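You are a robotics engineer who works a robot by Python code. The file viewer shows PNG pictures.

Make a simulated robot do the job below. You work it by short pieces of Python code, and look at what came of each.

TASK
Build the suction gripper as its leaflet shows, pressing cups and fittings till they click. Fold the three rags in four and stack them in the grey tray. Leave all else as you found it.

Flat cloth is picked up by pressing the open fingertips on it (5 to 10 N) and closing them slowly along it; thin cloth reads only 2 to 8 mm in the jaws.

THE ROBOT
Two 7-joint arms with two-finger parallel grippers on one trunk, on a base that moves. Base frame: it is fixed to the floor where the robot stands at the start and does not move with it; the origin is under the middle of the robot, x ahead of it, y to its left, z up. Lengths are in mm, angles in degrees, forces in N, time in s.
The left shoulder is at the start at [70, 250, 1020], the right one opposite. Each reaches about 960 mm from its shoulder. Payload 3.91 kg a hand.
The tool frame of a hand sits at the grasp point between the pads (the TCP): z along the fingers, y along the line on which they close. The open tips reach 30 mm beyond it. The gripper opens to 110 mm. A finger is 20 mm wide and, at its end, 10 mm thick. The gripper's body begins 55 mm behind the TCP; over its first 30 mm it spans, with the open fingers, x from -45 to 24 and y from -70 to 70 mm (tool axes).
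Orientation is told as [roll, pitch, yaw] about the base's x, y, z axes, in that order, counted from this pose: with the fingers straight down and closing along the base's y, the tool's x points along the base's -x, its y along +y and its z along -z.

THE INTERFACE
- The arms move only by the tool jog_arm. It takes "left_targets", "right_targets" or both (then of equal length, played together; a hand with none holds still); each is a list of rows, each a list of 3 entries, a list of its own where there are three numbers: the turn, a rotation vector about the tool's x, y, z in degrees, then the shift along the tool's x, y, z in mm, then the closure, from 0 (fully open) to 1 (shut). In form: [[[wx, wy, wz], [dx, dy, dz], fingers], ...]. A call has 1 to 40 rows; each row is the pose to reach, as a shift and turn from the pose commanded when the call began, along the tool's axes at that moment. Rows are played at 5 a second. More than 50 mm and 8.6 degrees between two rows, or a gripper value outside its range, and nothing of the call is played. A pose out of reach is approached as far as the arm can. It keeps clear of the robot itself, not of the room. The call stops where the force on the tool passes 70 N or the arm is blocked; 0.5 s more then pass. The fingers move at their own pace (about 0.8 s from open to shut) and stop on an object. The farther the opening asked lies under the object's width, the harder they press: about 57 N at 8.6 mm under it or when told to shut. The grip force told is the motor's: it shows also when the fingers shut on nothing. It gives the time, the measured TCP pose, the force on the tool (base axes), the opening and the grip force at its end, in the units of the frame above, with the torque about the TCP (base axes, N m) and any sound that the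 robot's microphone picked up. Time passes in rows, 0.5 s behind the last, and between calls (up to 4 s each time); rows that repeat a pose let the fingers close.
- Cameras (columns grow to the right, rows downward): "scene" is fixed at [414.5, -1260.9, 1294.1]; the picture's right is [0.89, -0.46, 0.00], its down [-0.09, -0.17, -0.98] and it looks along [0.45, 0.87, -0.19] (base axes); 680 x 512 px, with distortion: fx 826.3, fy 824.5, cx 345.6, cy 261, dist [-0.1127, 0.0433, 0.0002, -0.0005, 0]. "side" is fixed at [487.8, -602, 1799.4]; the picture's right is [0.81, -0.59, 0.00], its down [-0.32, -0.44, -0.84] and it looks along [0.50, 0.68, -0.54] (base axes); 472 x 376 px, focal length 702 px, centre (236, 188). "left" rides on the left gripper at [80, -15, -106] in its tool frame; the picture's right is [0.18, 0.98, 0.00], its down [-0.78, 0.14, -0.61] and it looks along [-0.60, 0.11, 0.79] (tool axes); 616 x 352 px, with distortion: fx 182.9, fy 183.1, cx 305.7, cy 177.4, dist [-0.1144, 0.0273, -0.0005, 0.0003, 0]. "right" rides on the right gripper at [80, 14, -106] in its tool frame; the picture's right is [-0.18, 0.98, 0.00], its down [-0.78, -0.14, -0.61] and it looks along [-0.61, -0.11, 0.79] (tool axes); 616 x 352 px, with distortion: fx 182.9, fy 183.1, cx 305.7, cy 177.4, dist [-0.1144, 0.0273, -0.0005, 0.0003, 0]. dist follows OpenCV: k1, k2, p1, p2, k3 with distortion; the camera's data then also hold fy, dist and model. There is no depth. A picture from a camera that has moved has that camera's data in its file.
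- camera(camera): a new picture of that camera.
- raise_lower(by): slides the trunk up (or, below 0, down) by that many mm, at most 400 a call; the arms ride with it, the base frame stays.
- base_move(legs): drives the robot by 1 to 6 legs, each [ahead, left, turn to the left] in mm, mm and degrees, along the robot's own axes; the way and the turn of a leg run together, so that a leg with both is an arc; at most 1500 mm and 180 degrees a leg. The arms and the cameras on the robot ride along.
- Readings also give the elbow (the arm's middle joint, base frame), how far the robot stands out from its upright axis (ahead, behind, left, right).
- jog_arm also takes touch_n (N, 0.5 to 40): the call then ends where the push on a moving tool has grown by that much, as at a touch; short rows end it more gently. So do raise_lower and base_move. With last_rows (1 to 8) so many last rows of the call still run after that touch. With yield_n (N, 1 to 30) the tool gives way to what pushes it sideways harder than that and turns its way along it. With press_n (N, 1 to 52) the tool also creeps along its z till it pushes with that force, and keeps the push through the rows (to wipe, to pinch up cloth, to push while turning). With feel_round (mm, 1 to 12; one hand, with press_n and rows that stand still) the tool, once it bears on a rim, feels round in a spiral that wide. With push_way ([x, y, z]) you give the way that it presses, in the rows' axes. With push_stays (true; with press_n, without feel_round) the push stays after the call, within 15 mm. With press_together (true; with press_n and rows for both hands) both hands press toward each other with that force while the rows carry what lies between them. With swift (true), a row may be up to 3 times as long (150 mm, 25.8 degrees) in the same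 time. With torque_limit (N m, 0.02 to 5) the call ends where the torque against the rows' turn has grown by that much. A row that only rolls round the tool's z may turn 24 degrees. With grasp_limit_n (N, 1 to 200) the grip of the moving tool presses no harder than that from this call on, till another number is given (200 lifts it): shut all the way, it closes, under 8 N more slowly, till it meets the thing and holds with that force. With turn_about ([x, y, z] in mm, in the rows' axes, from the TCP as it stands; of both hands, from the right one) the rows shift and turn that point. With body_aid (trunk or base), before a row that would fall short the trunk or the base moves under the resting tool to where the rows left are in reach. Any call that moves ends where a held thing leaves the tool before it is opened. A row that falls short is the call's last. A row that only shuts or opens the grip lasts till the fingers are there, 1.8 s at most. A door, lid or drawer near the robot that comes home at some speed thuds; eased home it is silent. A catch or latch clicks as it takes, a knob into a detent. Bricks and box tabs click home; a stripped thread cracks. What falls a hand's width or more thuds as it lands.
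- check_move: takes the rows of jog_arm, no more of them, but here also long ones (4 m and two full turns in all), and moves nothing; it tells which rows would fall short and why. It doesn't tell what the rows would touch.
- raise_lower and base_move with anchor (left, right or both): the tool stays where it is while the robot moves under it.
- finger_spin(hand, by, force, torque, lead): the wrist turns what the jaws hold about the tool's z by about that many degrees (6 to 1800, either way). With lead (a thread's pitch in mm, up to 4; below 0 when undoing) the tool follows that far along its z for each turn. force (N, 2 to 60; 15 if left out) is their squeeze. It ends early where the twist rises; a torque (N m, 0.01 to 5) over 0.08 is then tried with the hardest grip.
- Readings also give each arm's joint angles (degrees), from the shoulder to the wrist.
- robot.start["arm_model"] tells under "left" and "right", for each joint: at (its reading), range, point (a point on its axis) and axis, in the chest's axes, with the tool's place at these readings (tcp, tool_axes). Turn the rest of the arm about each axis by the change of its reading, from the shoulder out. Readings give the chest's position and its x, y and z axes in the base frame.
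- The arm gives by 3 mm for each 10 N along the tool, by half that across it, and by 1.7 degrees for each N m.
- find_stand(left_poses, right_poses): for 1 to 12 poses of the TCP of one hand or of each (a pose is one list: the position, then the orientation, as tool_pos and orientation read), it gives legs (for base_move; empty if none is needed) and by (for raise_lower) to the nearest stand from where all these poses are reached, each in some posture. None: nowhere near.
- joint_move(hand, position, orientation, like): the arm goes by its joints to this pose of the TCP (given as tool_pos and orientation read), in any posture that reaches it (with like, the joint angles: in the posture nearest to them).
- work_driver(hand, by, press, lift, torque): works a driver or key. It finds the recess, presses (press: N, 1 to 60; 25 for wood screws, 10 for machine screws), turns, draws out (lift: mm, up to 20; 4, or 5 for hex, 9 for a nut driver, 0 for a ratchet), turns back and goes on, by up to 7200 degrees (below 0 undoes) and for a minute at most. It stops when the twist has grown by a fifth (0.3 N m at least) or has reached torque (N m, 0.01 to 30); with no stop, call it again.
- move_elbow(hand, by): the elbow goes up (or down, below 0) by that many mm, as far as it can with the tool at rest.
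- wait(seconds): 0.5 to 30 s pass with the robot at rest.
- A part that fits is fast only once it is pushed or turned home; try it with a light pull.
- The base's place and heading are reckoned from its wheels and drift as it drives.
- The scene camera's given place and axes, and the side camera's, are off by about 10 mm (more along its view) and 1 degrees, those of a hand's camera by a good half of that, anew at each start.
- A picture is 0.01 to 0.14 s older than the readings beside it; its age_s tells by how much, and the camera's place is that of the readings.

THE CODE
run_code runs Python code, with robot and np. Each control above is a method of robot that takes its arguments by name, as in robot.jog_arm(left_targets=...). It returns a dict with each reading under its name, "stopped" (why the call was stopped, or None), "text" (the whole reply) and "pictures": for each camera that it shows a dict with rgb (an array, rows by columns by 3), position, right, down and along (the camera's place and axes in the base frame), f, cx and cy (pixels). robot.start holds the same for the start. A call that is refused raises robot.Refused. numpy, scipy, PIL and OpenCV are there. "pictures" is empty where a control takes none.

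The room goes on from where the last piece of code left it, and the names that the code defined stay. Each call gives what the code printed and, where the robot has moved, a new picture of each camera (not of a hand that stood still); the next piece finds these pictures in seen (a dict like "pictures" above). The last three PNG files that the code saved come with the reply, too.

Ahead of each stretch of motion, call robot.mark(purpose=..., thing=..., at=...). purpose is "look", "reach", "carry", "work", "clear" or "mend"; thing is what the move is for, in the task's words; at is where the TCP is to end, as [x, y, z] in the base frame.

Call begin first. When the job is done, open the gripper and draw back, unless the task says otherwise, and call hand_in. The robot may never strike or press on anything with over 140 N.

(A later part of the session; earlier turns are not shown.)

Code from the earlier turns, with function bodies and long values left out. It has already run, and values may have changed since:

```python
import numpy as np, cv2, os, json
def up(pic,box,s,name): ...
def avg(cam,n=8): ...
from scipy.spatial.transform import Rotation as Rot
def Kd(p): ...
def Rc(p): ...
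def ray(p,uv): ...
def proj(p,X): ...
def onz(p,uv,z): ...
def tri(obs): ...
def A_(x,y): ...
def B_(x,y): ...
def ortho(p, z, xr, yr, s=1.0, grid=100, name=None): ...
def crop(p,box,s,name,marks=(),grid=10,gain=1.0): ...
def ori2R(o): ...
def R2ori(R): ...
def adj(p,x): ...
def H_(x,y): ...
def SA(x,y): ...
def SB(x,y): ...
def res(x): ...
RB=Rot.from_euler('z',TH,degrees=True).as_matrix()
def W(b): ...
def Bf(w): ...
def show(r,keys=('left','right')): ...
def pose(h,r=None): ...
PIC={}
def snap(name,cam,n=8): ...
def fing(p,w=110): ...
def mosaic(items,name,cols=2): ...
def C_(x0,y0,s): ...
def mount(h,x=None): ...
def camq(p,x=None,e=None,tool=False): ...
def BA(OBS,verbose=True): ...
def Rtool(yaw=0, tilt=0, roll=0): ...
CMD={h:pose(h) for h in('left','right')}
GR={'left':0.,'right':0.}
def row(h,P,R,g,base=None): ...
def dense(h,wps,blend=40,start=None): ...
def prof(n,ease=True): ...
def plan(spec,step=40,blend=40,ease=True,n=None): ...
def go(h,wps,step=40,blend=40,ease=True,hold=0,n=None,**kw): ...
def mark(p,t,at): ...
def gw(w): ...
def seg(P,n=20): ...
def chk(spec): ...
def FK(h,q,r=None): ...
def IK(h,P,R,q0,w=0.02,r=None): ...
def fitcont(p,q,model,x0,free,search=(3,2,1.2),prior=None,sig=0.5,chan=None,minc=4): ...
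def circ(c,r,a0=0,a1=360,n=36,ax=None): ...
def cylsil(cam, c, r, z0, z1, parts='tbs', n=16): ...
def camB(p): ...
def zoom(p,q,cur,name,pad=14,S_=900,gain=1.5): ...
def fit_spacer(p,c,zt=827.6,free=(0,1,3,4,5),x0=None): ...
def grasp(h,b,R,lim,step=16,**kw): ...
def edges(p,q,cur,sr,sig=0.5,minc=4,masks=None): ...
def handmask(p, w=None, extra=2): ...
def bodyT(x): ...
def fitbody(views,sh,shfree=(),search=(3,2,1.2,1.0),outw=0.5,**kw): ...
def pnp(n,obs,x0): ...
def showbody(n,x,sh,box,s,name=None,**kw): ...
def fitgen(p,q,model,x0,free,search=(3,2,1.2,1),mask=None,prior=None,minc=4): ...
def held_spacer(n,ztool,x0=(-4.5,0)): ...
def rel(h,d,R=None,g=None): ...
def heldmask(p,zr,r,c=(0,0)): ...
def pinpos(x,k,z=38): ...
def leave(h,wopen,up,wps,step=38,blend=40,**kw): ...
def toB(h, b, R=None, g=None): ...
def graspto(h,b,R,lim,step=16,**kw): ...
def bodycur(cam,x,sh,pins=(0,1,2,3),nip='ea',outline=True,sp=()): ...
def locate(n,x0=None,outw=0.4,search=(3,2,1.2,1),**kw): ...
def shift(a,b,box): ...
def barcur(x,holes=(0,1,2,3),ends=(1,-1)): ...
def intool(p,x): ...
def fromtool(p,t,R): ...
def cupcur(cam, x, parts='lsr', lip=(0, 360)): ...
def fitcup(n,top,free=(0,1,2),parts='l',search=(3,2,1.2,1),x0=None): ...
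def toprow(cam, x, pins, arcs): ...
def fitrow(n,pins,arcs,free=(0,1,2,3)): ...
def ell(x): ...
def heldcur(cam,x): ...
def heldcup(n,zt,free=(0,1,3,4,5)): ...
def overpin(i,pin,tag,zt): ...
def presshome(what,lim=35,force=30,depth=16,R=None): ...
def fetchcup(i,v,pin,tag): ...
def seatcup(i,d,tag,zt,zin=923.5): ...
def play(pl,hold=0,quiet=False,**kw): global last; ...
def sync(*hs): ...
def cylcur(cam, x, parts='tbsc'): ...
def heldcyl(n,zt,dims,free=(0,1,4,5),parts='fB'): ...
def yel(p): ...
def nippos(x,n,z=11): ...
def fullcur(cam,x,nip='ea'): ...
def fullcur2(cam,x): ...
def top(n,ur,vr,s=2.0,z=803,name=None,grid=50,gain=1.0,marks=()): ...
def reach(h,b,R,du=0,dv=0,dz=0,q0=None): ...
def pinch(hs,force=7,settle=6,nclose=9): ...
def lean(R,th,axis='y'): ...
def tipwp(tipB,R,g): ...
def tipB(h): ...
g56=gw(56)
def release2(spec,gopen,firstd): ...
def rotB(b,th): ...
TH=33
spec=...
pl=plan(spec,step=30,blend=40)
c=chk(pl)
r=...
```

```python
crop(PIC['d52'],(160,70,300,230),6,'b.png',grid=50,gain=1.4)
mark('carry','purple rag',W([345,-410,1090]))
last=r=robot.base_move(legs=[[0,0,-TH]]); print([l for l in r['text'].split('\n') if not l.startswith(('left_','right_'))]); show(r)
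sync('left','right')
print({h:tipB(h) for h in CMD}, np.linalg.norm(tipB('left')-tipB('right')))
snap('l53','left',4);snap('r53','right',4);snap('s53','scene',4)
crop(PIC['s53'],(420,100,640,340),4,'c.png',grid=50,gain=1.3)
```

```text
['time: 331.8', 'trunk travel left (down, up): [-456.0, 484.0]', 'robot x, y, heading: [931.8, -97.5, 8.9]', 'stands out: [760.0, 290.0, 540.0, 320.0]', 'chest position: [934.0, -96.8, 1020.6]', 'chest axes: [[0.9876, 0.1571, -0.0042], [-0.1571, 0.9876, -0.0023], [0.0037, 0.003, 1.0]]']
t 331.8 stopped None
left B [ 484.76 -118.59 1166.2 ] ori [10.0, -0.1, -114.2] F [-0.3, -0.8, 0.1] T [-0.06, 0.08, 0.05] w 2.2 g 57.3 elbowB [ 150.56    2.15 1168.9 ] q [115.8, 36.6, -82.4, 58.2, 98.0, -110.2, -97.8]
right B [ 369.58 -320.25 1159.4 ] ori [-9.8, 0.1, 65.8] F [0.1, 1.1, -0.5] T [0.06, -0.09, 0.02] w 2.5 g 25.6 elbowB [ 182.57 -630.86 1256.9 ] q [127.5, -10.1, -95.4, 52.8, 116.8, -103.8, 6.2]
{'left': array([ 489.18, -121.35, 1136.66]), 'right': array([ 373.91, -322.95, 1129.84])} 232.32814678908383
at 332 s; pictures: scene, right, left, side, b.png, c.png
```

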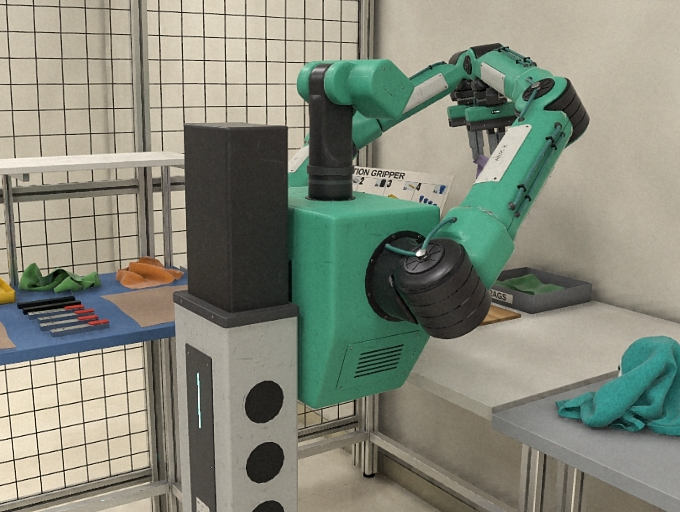

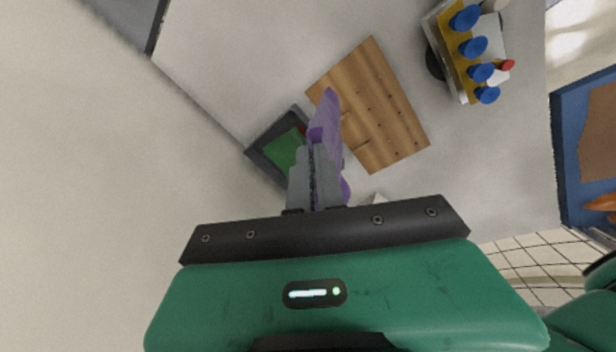

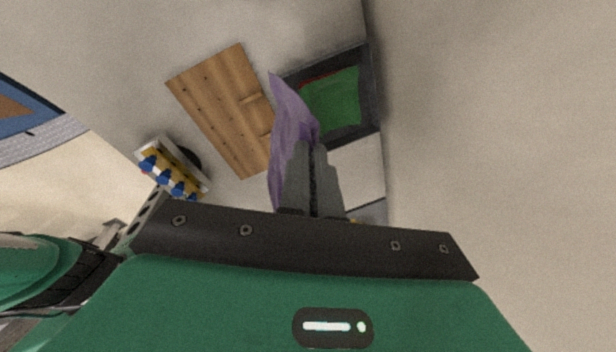

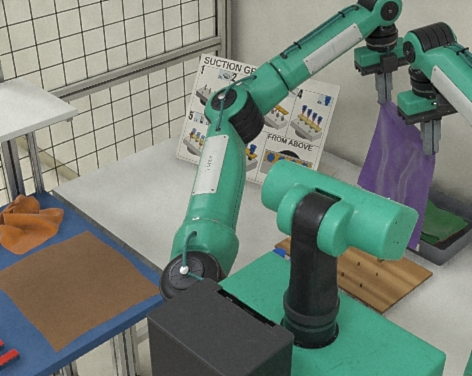

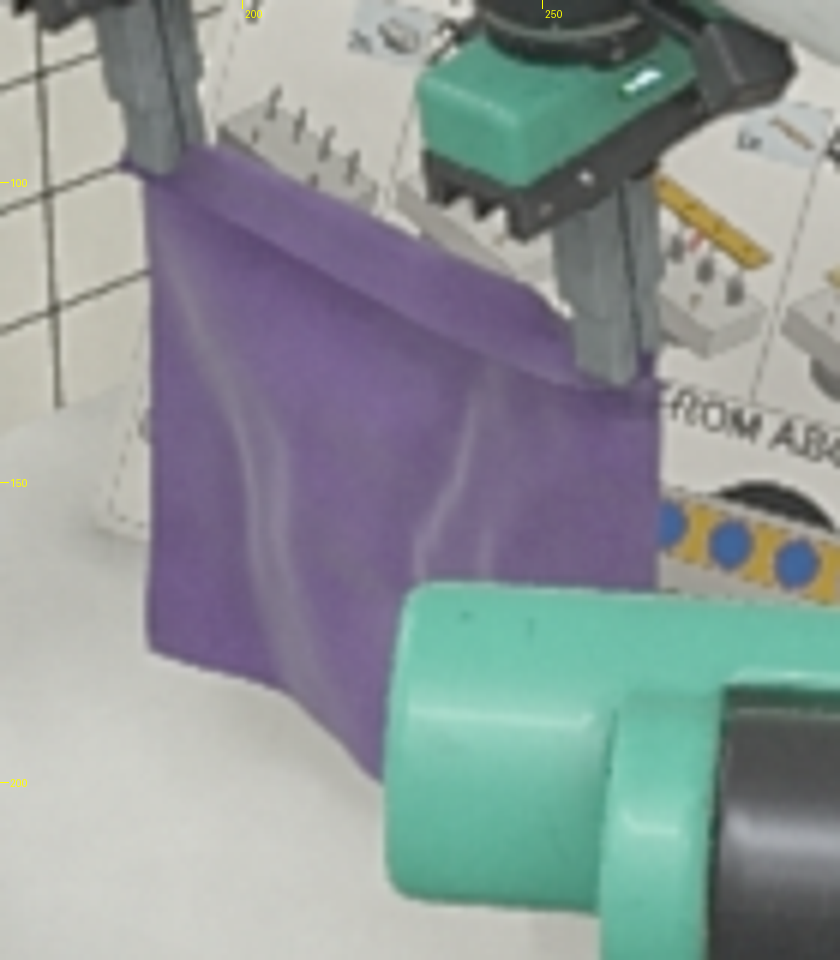

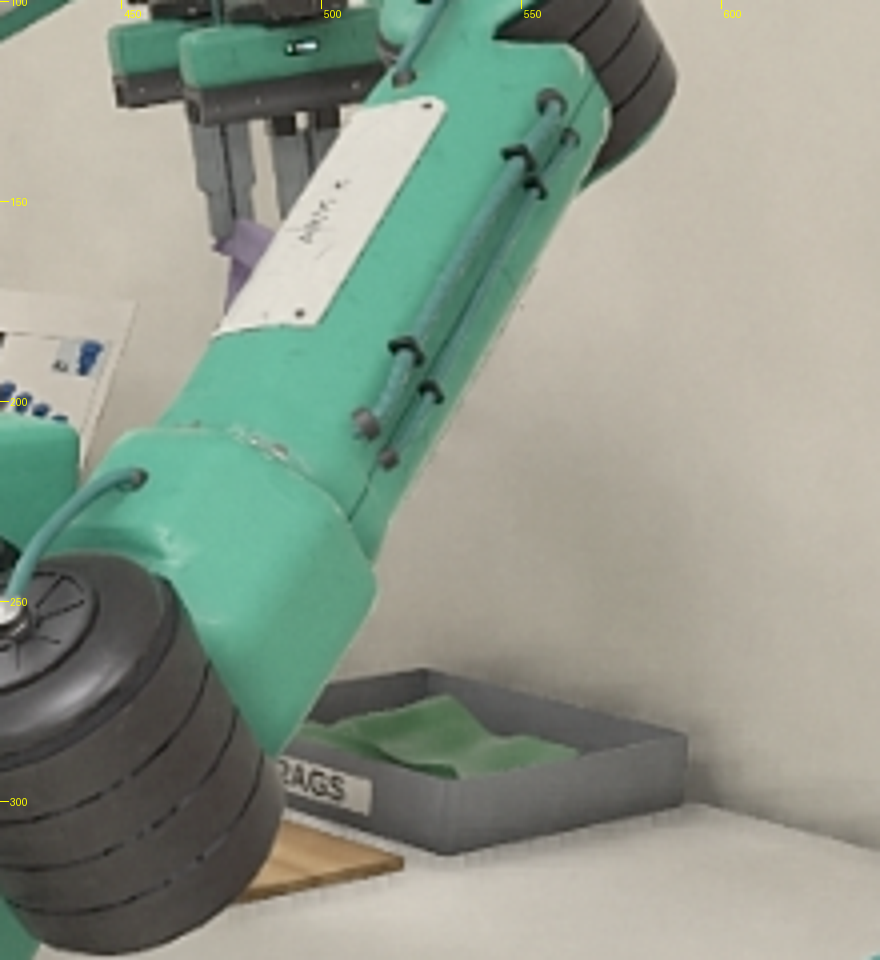

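```python
ZT={'left':806.5,'right':799.5}
def pair(c,phi,d,hz,th,dy=3.5):
    out={}
    Rz=Rot.from_euler('z',phi,degrees=True).as_matrix()
    for h,s in(('left',1),('right',-1)):
        p=np.array([c[0],c[1],ZT[h]+hz])+Rz@np.array([0,s*d/2,0])
        R=RB@Rz@RB.T@lean(Rtool(-s*(90-dy)),th)
        out[h]=tipwp(p,R,1.0)
    return out
def pairpath(keys,step=30,blend=30):
    # keys: rows of (u,v,phi,d,hz,lean,dy); a blended polyline in these numbers, both hands in step
    K=np.array(keys,float); wt=np.array([1,1,4,1,1,4,4]); Ls=np.linalg.norm(np.diff(K,axis=0)*wt,axis=1); s=np.r_[0,np.cumsum(Ls)]
    def f(t):
        P=np.array([np.interp(t,s,K[:,k]) for k in range(K.shape[1])])
        for i in range(1,len(s)-1):
            b=min(blend,Ls[i-1]/2,Ls[i]/2)
            if abs(t-s[i])<b:
                a=(t-s[i]+b)/(2*b); A=K[i]+(K[i-1]-K[i])*b/Ls[i-1]; Cc=K[i]+(K[i+1]-K[i])*b/Ls[i]; P=(1-a)**2*A+2*a*(1-a)*K[i]+a*a*Cc
        return P
    n=1
    while np.diff(np.r_[0,prof(n)]).max()*s[-1]>step: n+=1
    rows=[pair(p[:2],*p[2:]) for p in (f(a*s[-1]) for a in prof(n))]
    return {h:[q[h] for q in rows] for h in('left','right')}
tl,tr=tipB('left'),tipB('right'); c0=(tl+tr)/2; ph0=-np.degrees(np.arctan2(*(tl-tr)[:2])); print(c0,ph0)
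k0=(c0[0],c0[1],ph0,232.3,330.2,-10,0)
keys=[k0,(300,-480,-4,233,305,-10,3),(268,-527,0,233,262,-8,3.5),(278,-527,0,233,226,-5,3.5),(400,-527,0,233,125,0,3.5),(500,-527,0,233,98,0,3.5)]
pl=pairpath(keys,step=28); print(len(pl['left']),[np.round(Bf(pl[h][0][0])-Bf(CMD[h][0]),1) for h in pl])
c=chk({h:v[:40] for h,v in pl.items()})
```

```text
[ 431.54 -222.15 1133.25] -29.759903629811145
26 [array([-7.4, -9.8, -1. ]), array([ -3.8, -11.9,  -1.2])]
every row is in reach
at 334 s; pictures: scene, side
```

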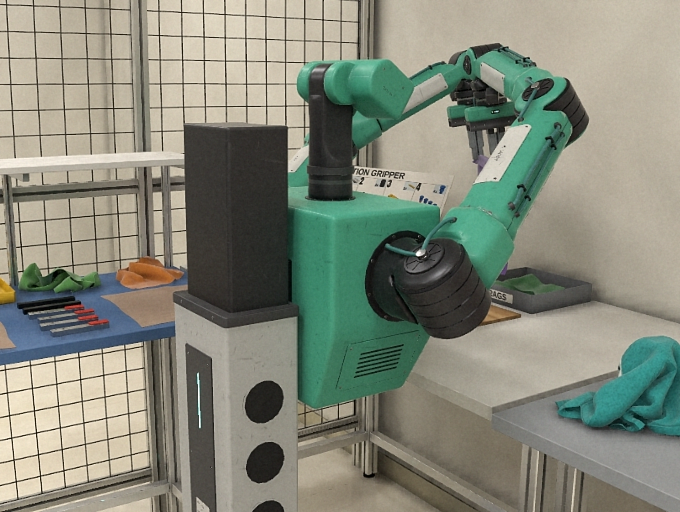

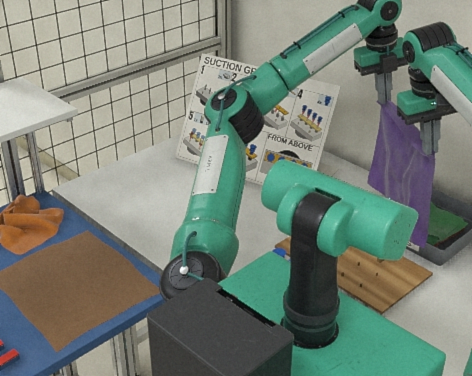

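```python
pl=pairpath([k0,(300,-475,-4,233,305,-10,3),(268,-527,0,233,262,-8,3.5)],step=30,blend=50); print(len(pl['left']))
mark('carry','purple rag',pl['left'][-1][0])
r=play(pl)
snap('l54','left',2);snap('r54','right',2);snap('s54','scene',2)
mosaic([crop(PIC['s54'],(420,150,660,400),3.6,None,grid=50,gain=1.3),crop(PIC['l54'],(240,20,390,200),4,None,grid=50,gain=1.5),crop(PIC['r54'],(240,20,390,200),4,None,grid=50,gain=1.5)],'a.png',3)
```

```text
15
t 338.5 stopped None
left B [ 264.35 -411.17 1098.1 ] ori [8.2, -0.6, -79.5] F [-0.1, -0.1, -0.2] T [0.01, 0.0, -0.05] w 2.2 g 56.9 elbowB [ 160.65  -54.36 1217.1 ] q [122.3, 27.4, -85.6, 106.5, 115.0, -97.8, -6.7]
right B [ 264.54 -644.24 1090.8 ] ori [-7.7, -0.6, 93.7] F [0.1, 0.2, -0.4] T [-0.01, 0.01, -0.03] w 2.5 g 26.0 elbowB [ 126.22 -987.61 1196.  ] q [125.9, 44.5, -90.2, 114.3, 116.3, -99.3, -12.8]
at 339 s; pictures: scene, right, left, side
```

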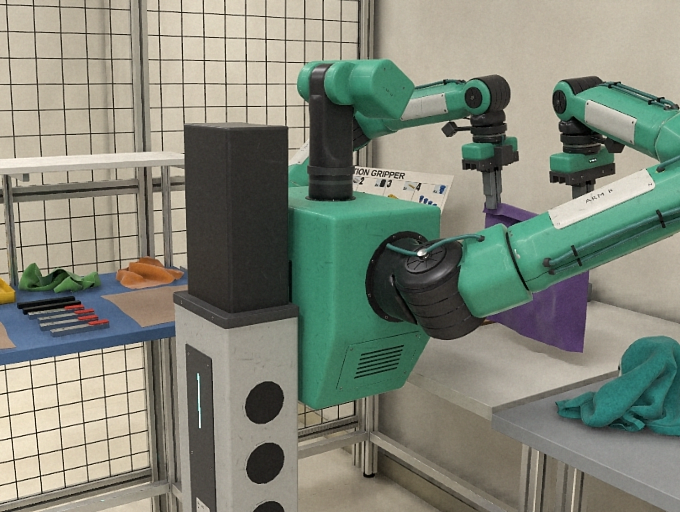

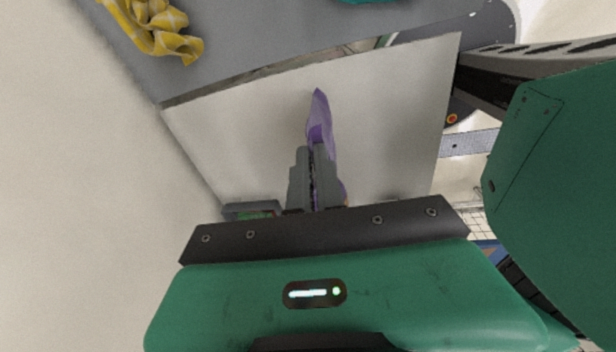

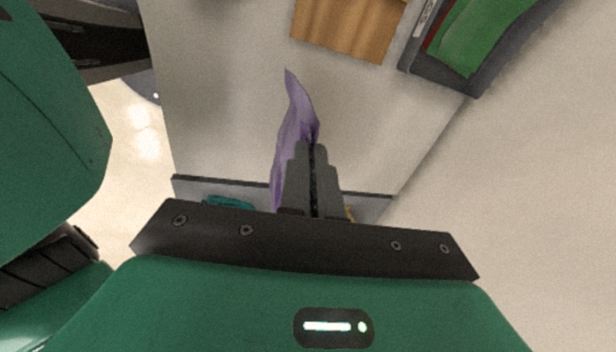

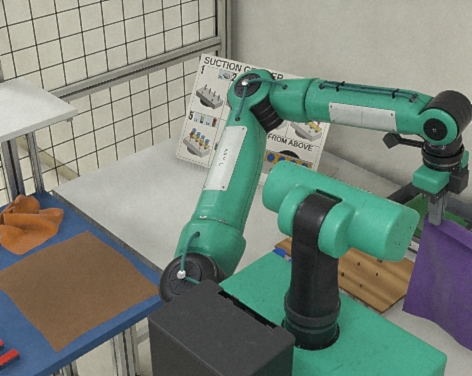

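```python
pl=pairpath([(268,-527,0,233,262,-8,3.5),(280,-527,0,236,224,-5,3.5),(400,-527,0,236,125,0,3.5),(500,-527,0,236,98,0,3.5)],step=22,blend=30); print(len(pl['left']))
mark('work','purple rag',pl['left'][-1][0])
r=play(pl)
snap('l55','left',6);snap('r55','right',6);snap('s55','scene',6)
mosaic([top('l55',(250,560),(-720,-340),2.4,807,gain=1.5),top('r55',(250,560),(-720,-340),2.4,799.5,gain=1.5)],'b.png',2)
crop(PIC['s55'],(460,240,680,400),5,'c.png',grid=50,gain=1.3)
```

```text
16
t 342.3 stopped None
left B [ 500.52 -409.56  934.2 ] ori [0.2, 0.0, -79.4] F [-0.2, -0.4, -0.2] T [0.04, -0.06, -0.03] w 2.2 g 56.7 elbowB [ 239.09 -141.18 1107.9 ] q [103.1, 13.9, -96.4, 65.7, 102.6, -92.0, -37.1]
right B [ 500.32 -644.89  927.5 ] ori [0.0, -0.1, 93.9] F [-0.4, 0.4, -0.3] T [-0.02, -0.07, -0.02] w 2.5 g 24.8 elbowB [ 226.82 -900.53 1107.9 ] q [104.7, 29.9, -99.4, 75.6, 102.6, -91.1, -40.0]
at 342 s; pictures: scene, right, left, side, b.png, c.png
```

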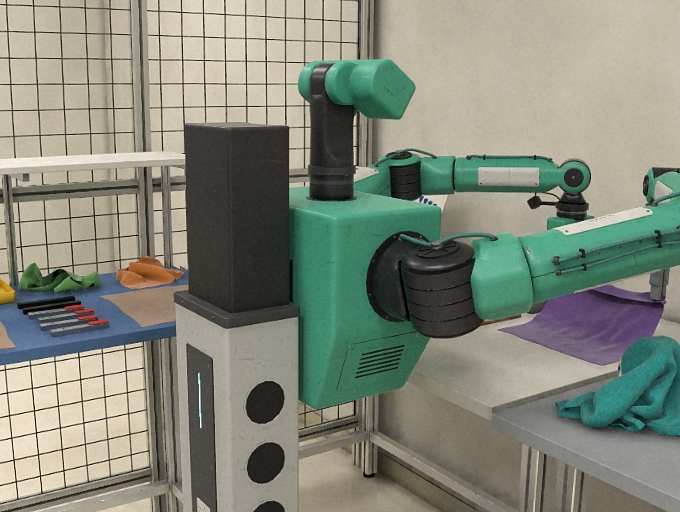

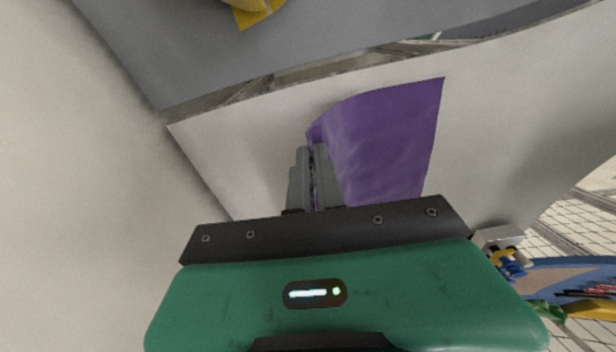

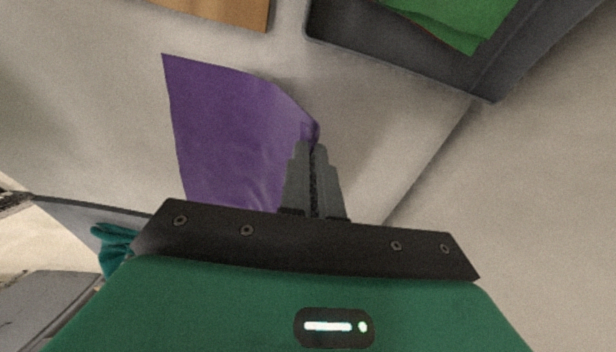

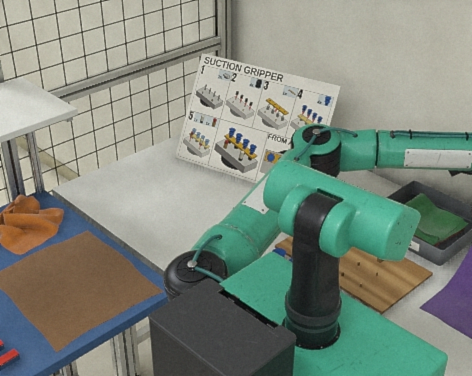

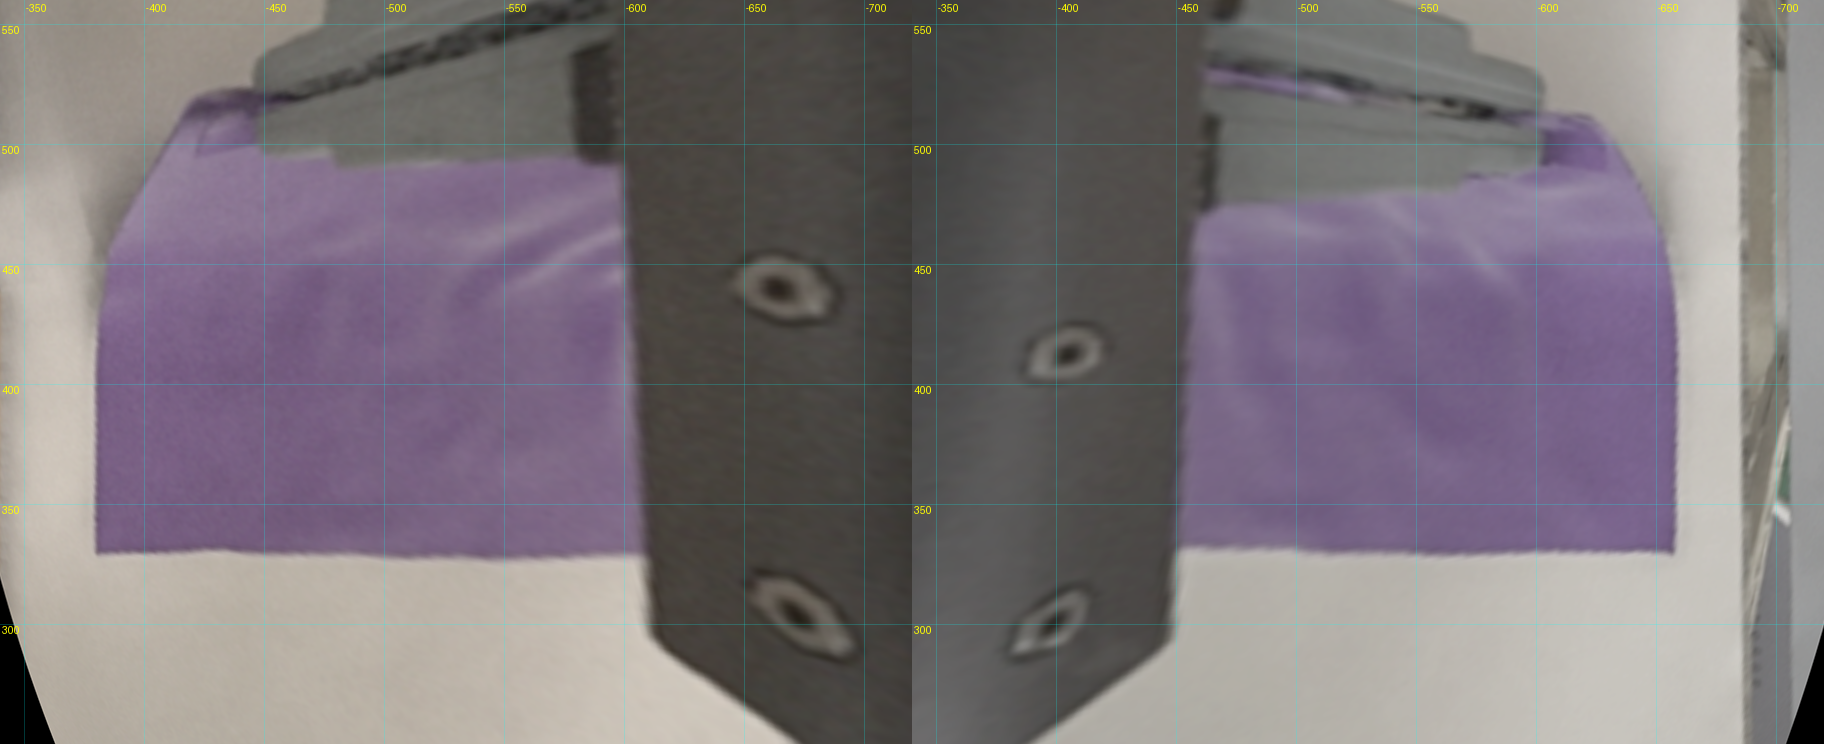

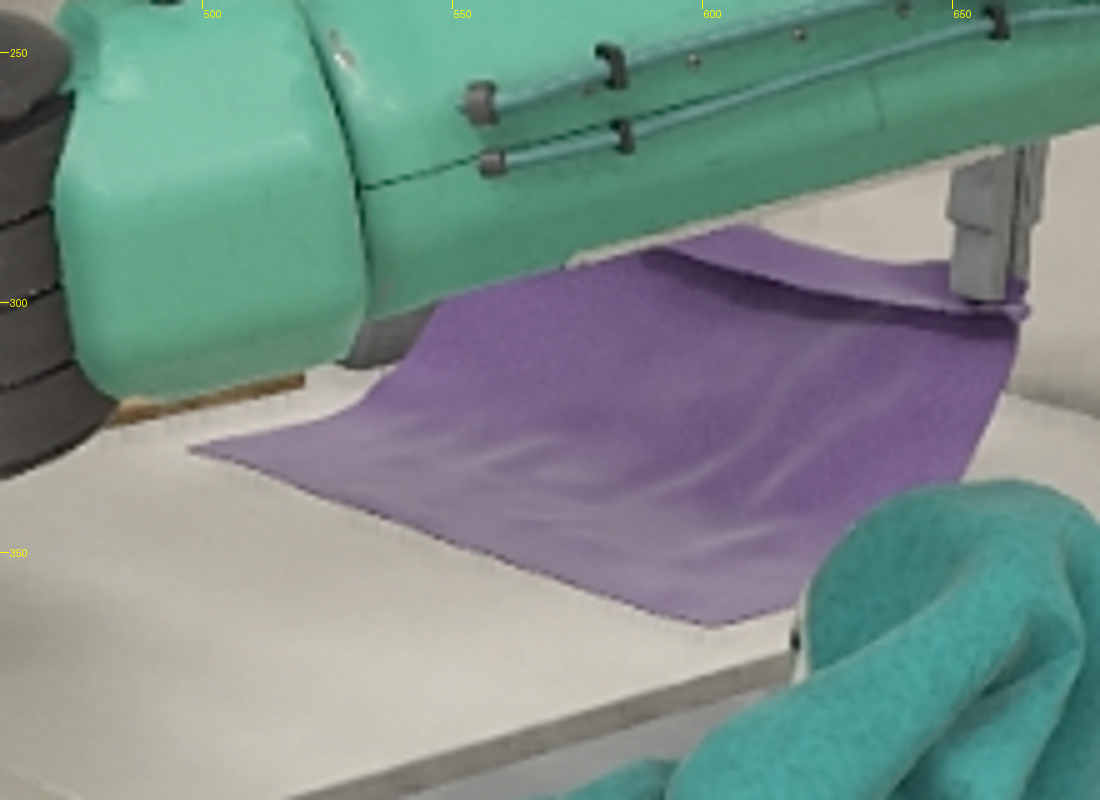

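```python
print(onz(camB(PIC['l51']),(299,123),808)-Bf(PIC['l51']['tp']), (RB.T@PIC['l51']['tR']).T@(onz(camB(PIC['l51']),(299,123),808)-Bf(PIC['l51']['tp'])))
print((RB.T@PIC['r51']['tR']).T@(onz(camB(PIC['r51']),(322.5,125),800)-Bf(PIC['r51']['tp'])))
pl=pairpath([(500,-527,0,236,98,0,3.5),(475,-524,0,236,82,0,3.5),(420,-521,0,236,62,0,3.5),(385,-520,0,236,36,0,3.5),(376,-520,0,236,13,0,3.5)],step=17,blend=25); print(len(pl['left']))
mark('work','purple rag',pl['left'][-1][0])
r=play(pl)
snap('l56','left',6);snap('r56','right',6);snap('s56','scene',6)
mosaic([top('l56',(290,510),(-520,-340),4,809,gain=1.5),top('r56',(290,510),(-700,-520),4,801,gain=1.5)],'d.png',2)
crop(PIC['s56'],(480,280,660,390),6,'e.png',grid=50,gain=1.3)
```

```text
[ -0.29  25.4  -29.6 ] [ 22.68 -11.54  29.56]
[24.62 12.26 29.16]
11
t 344.9 stopped None
left B [ 376.09 -402.71  849.3 ] ori [0.2, 0.0, -79.4] F [0.0, -0.2, -0.1] T [0.0, -0.04, -0.03] w 2.2 g 57.5 elbowB [ 219.32  -67.12 1082.  ] q [100.0, 25.0, -99.9, 97.0, 98.0, -83.3, -17.7]
right B [ 376.29 -638.09  841.9 ] ori [0.1, -0.2, 93.9] F [-0.3, 0.2, -0.2] T [0.02, -0.06, -0.01] w 2.5 g 25.8 elbowB [ 195.87 -962.03 1079.1 ] q [101.3, 40.0, -102.7, 104.2, 97.0, -82.5, -22.1]
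at 345 s; pictures: scene, right, left, side, d.png, e.png
```

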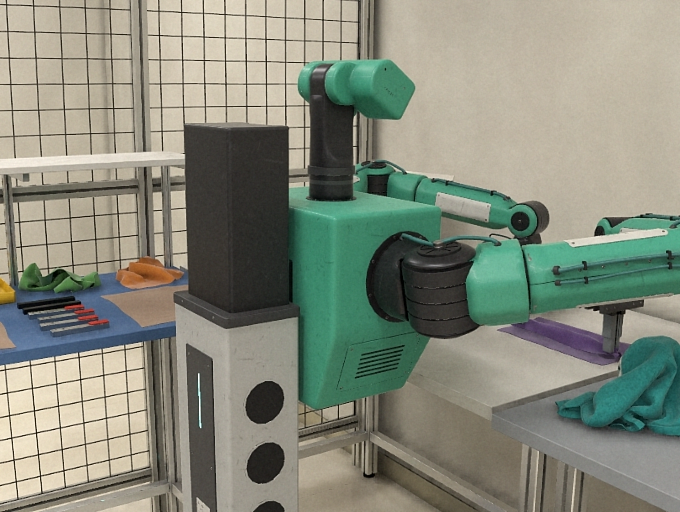

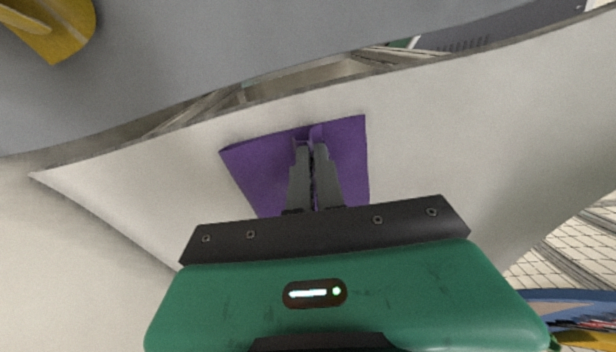

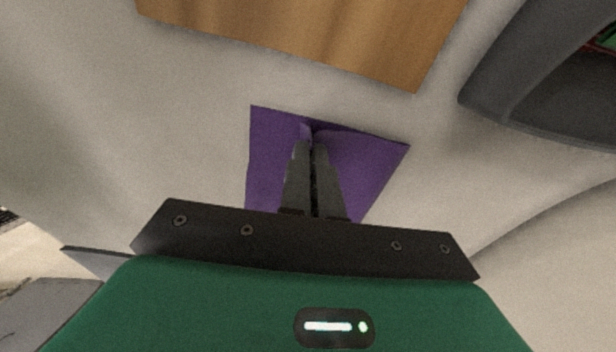

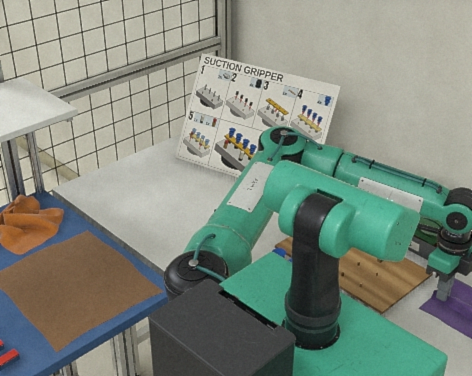

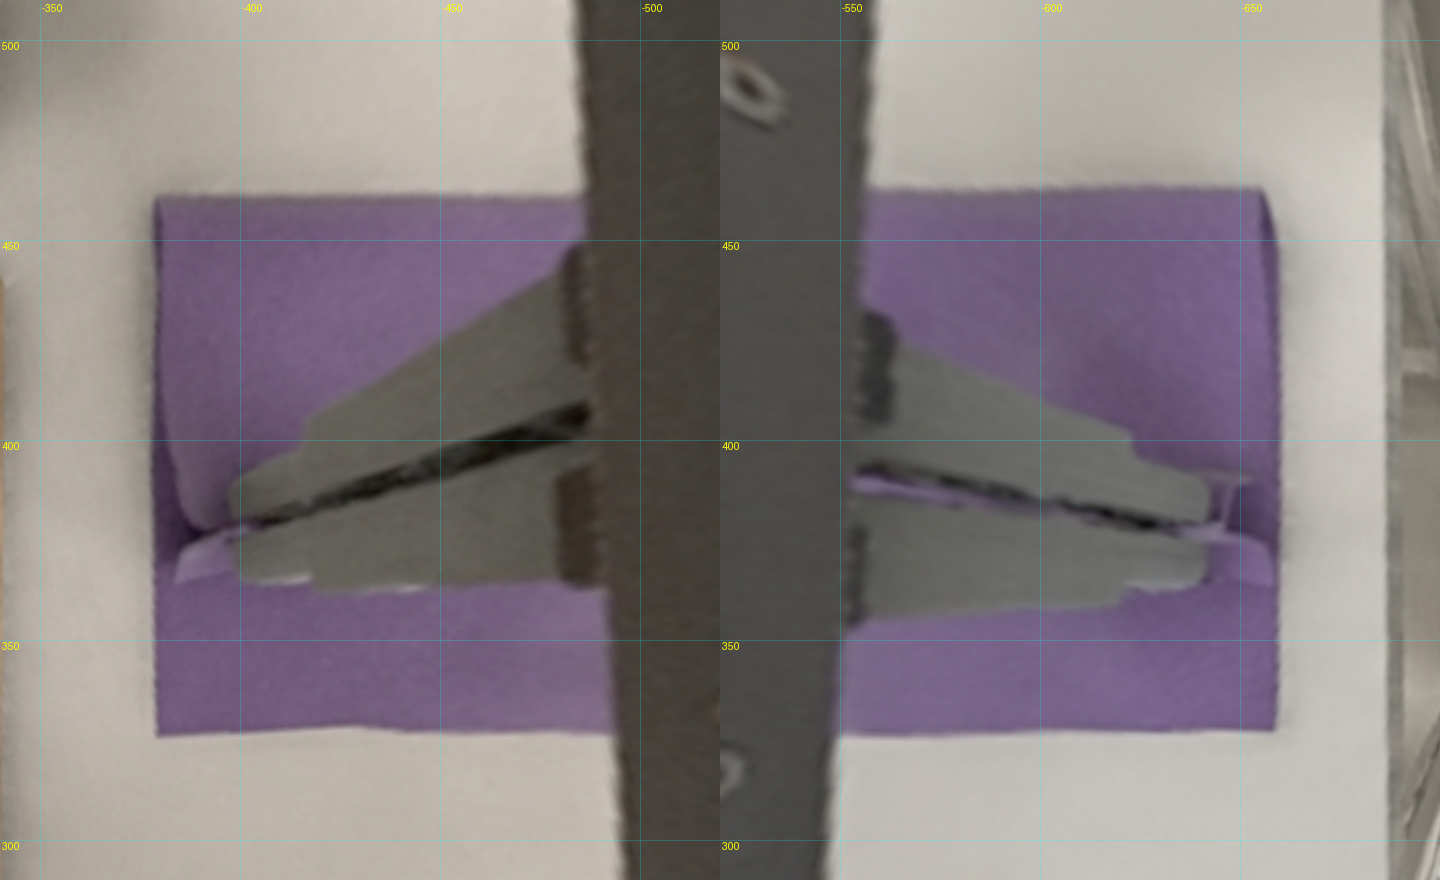

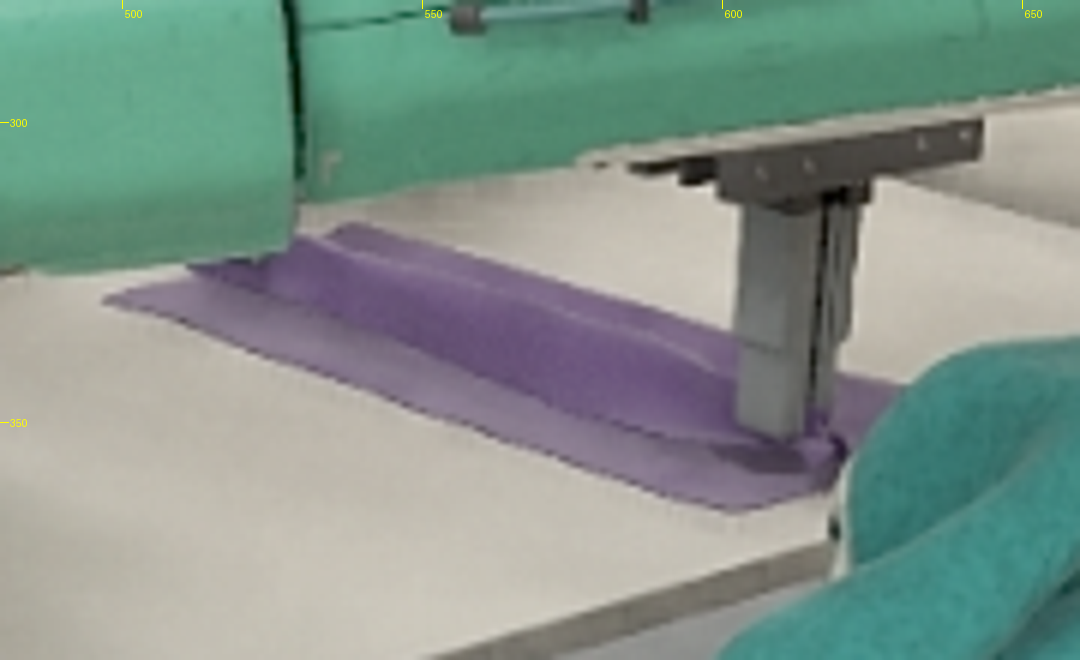

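```python
g70=gw(70)
spec={'left':[rel('left',(-1,0,35),g=g70),rel('left',(0,-8,70),g=g70),(W([392,-518,920]),Rtool(0),g56)],
      'right':[rel('right',(-1,0,35),g=g70),rel('right',(-12,-3,75),g=g70),(W([170,-690,1010]),Rtool(90),0.0)]}
pre={h:[rel(h,(0,0,9),g=1.0),rel(h,(0,0,11),g=g70),rel(h,(0,0,13),g=g70)] for h in spec}
sv=dict(CMD)
for h in spec: CMD[h]=pre[h][-1][:2]; GR[h]=g70
p1=plan({h:spec[h][:2] for h in spec},n=3,ease=False,blend=10)
for h in spec: CMD[h]=p1[h][-1][:2]
p2=plan({h:spec[h][2:] for h in spec},step=42,blend=50); CMD.update(sv)
pl={h:pre[h]+p1[h]+p2[h] for h in spec}
c=chk(pl)
if 'every row' in c['text']:
    mark('clear','purple rag',spec['left'][-1][0])
    r=play(pl)
    snap('l57','left');snap('r57','right');snap('s57','scene')
    mosaic([top('l57',(280,520),(-700,-340),2.7,808,gain=1.5),crop(PIC['s57'],(480,280,660,390),5.5,None,grid=50,gain=1.3)],'a.png',2)
```

```text
every row is in reach
t 349.5 stopped None
left B [ 393.03 -519.15  919.4 ] ori [0.2, 0.2, 7.2] F [-0.2, -0.1, 0.2] T [0.01, -0.01, 0.0] w 55.4 g 0.1 elbowB [ 236.02 -183.02 1146.  ] q [108.9, 7.8, -102.4, 81.2, 110.0, -83.9, 68.4]
right B [ 170.71 -691.25 1009.8 ] ori [0.0, 0.1, 97.0] F [-0.4, 0.1, -0.4] T [0.0, -0.06, -0.02] w 109.8 g 0.0 elbowB [   83.27 -1046.69  1147.9 ] q [122.9, 56.8, -91.1, 132.9, 121.0, -96.9, -10.1]
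at 350 s; pictures: scene, right, left, side, a.png
```

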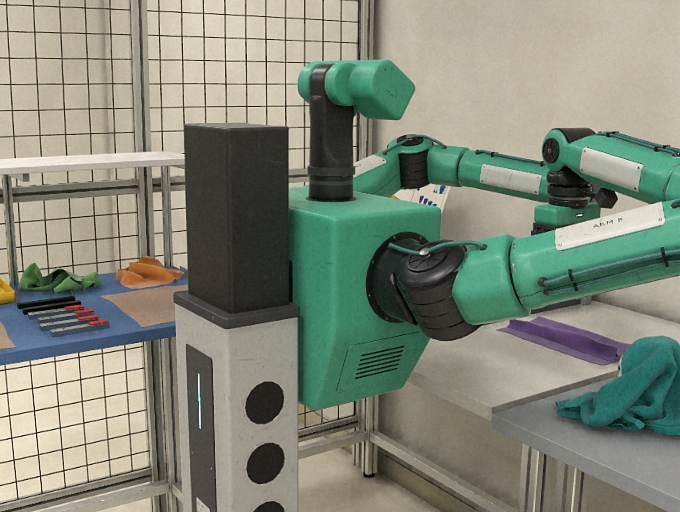

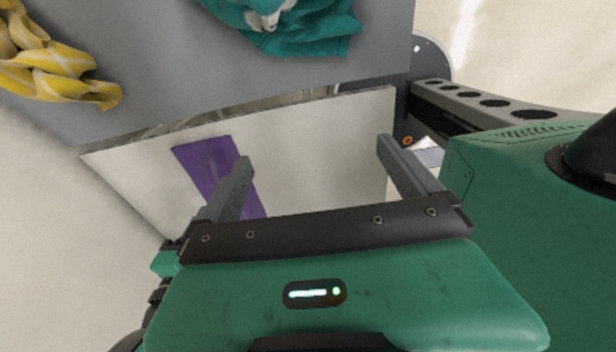

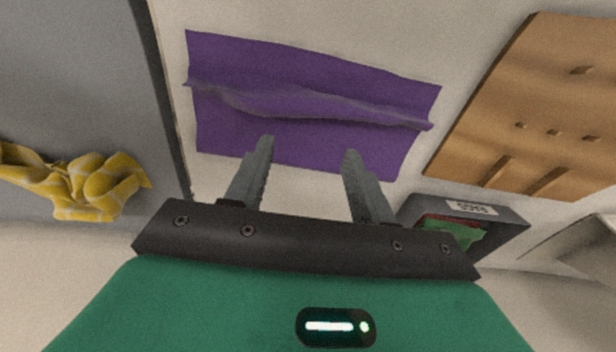

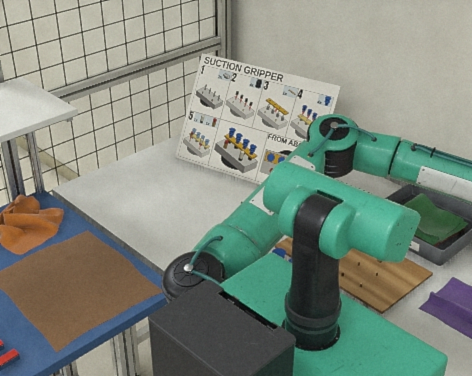

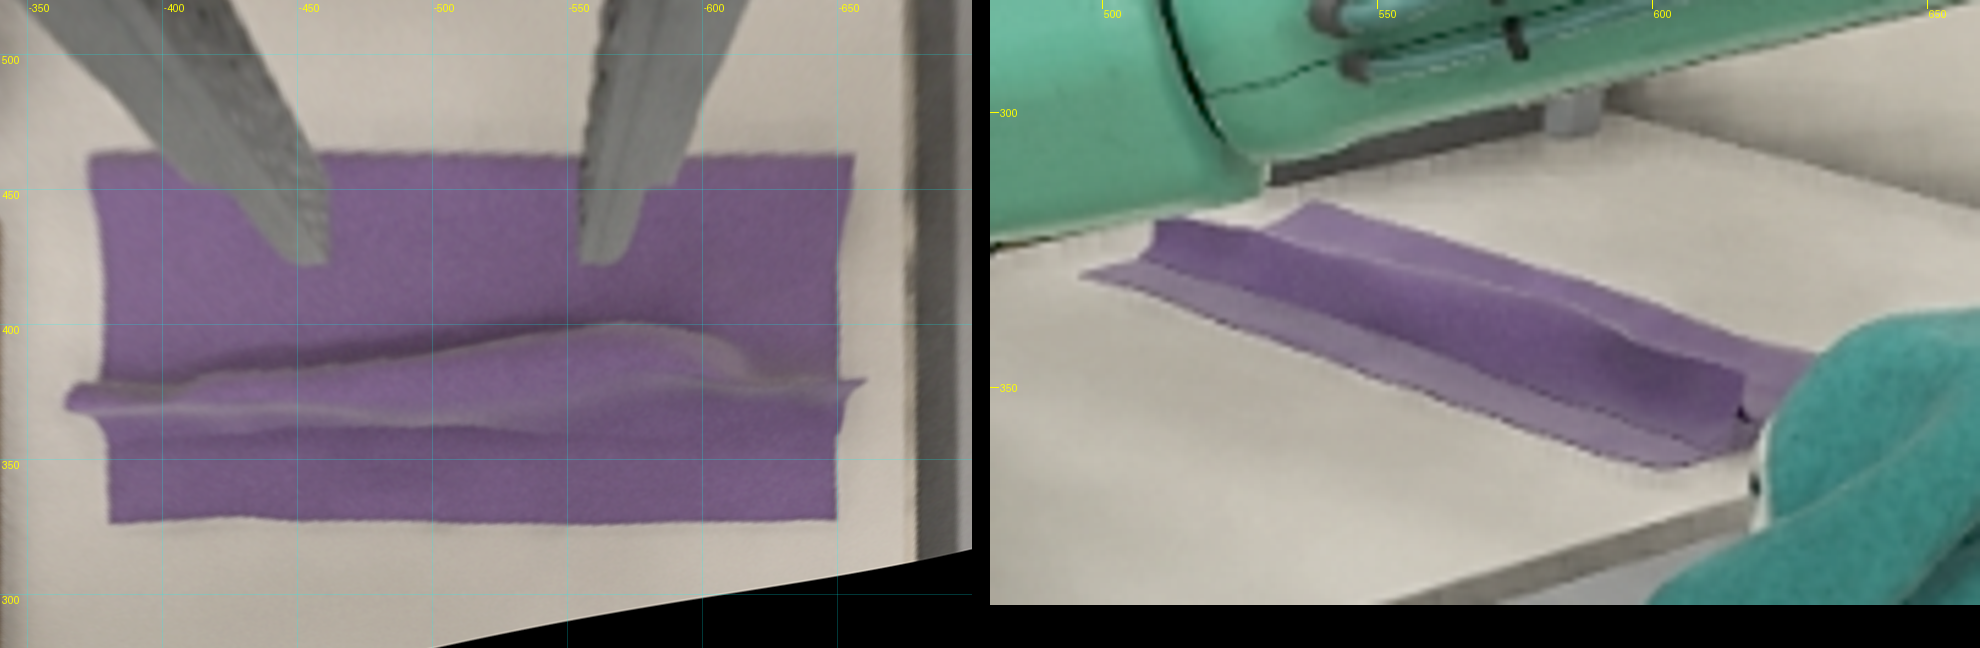

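```python
g46=gw(46)
spec={'left':[(W([375,-416,866.5]),Rtool(-90),g46)],'right':[(W([300,-650,930]),Rtool(90),gw(65)),(W([375,-622,859.5]),Rtool(90),g46)]}
pl=plan(spec,step=42,blend=50)
c=chk(pl); print(len(pl['left']))
if 'every row' in c['text']:
    mark('mend','purple rag',spec['left'][-1][0])
    r=play(pl)
    snap('l58','left');snap('r58','right');snap('s58','scene')
    mosaic([crop(PIC['l58'],(220,70,420,210),4.6,None,grid=20,gain=1.7),crop(PIC['r58'],(210,70,410,210),4.6,None,grid=20,gain=1.7)],'b.png',2)
    mosaic([top('l58',(300,480),(-520,-350),5,809,gain=1.7),top('r58',(300,480),(-690,-520),5,801,gain=1.7)],'c.png',2)
```

```text
every row is in reach
14
t 352.9 stopped None
left B [ 375.7  -416.98  866.5 ] ori [0.0, 0.1, -82.7] F [0.3, -0.2, -0.1] T [0.02, 0.05, 0.01] w 46.5 g 0.0 elbowB [ 222.59  -79.52 1093.  ] q [101.6, 23.1, -99.4, 95.7, 99.9, -84.2, -20.5]
right B [ 375.48 -622.17  859.4 ] ori [0.1, -0.3, 97.5] F [-0.4, 0.3, -0.2] T [-0.04, -0.06, -0.01] w 47.6 g 0.0 elbowB [ 202.51 -950.98 1090.  ] q [103.0, 38.0, -102.3, 103.5, 99.0, -83.3, -24.5]
at 353 s; pictures: scene, right, left, side, b.png, c.png
```

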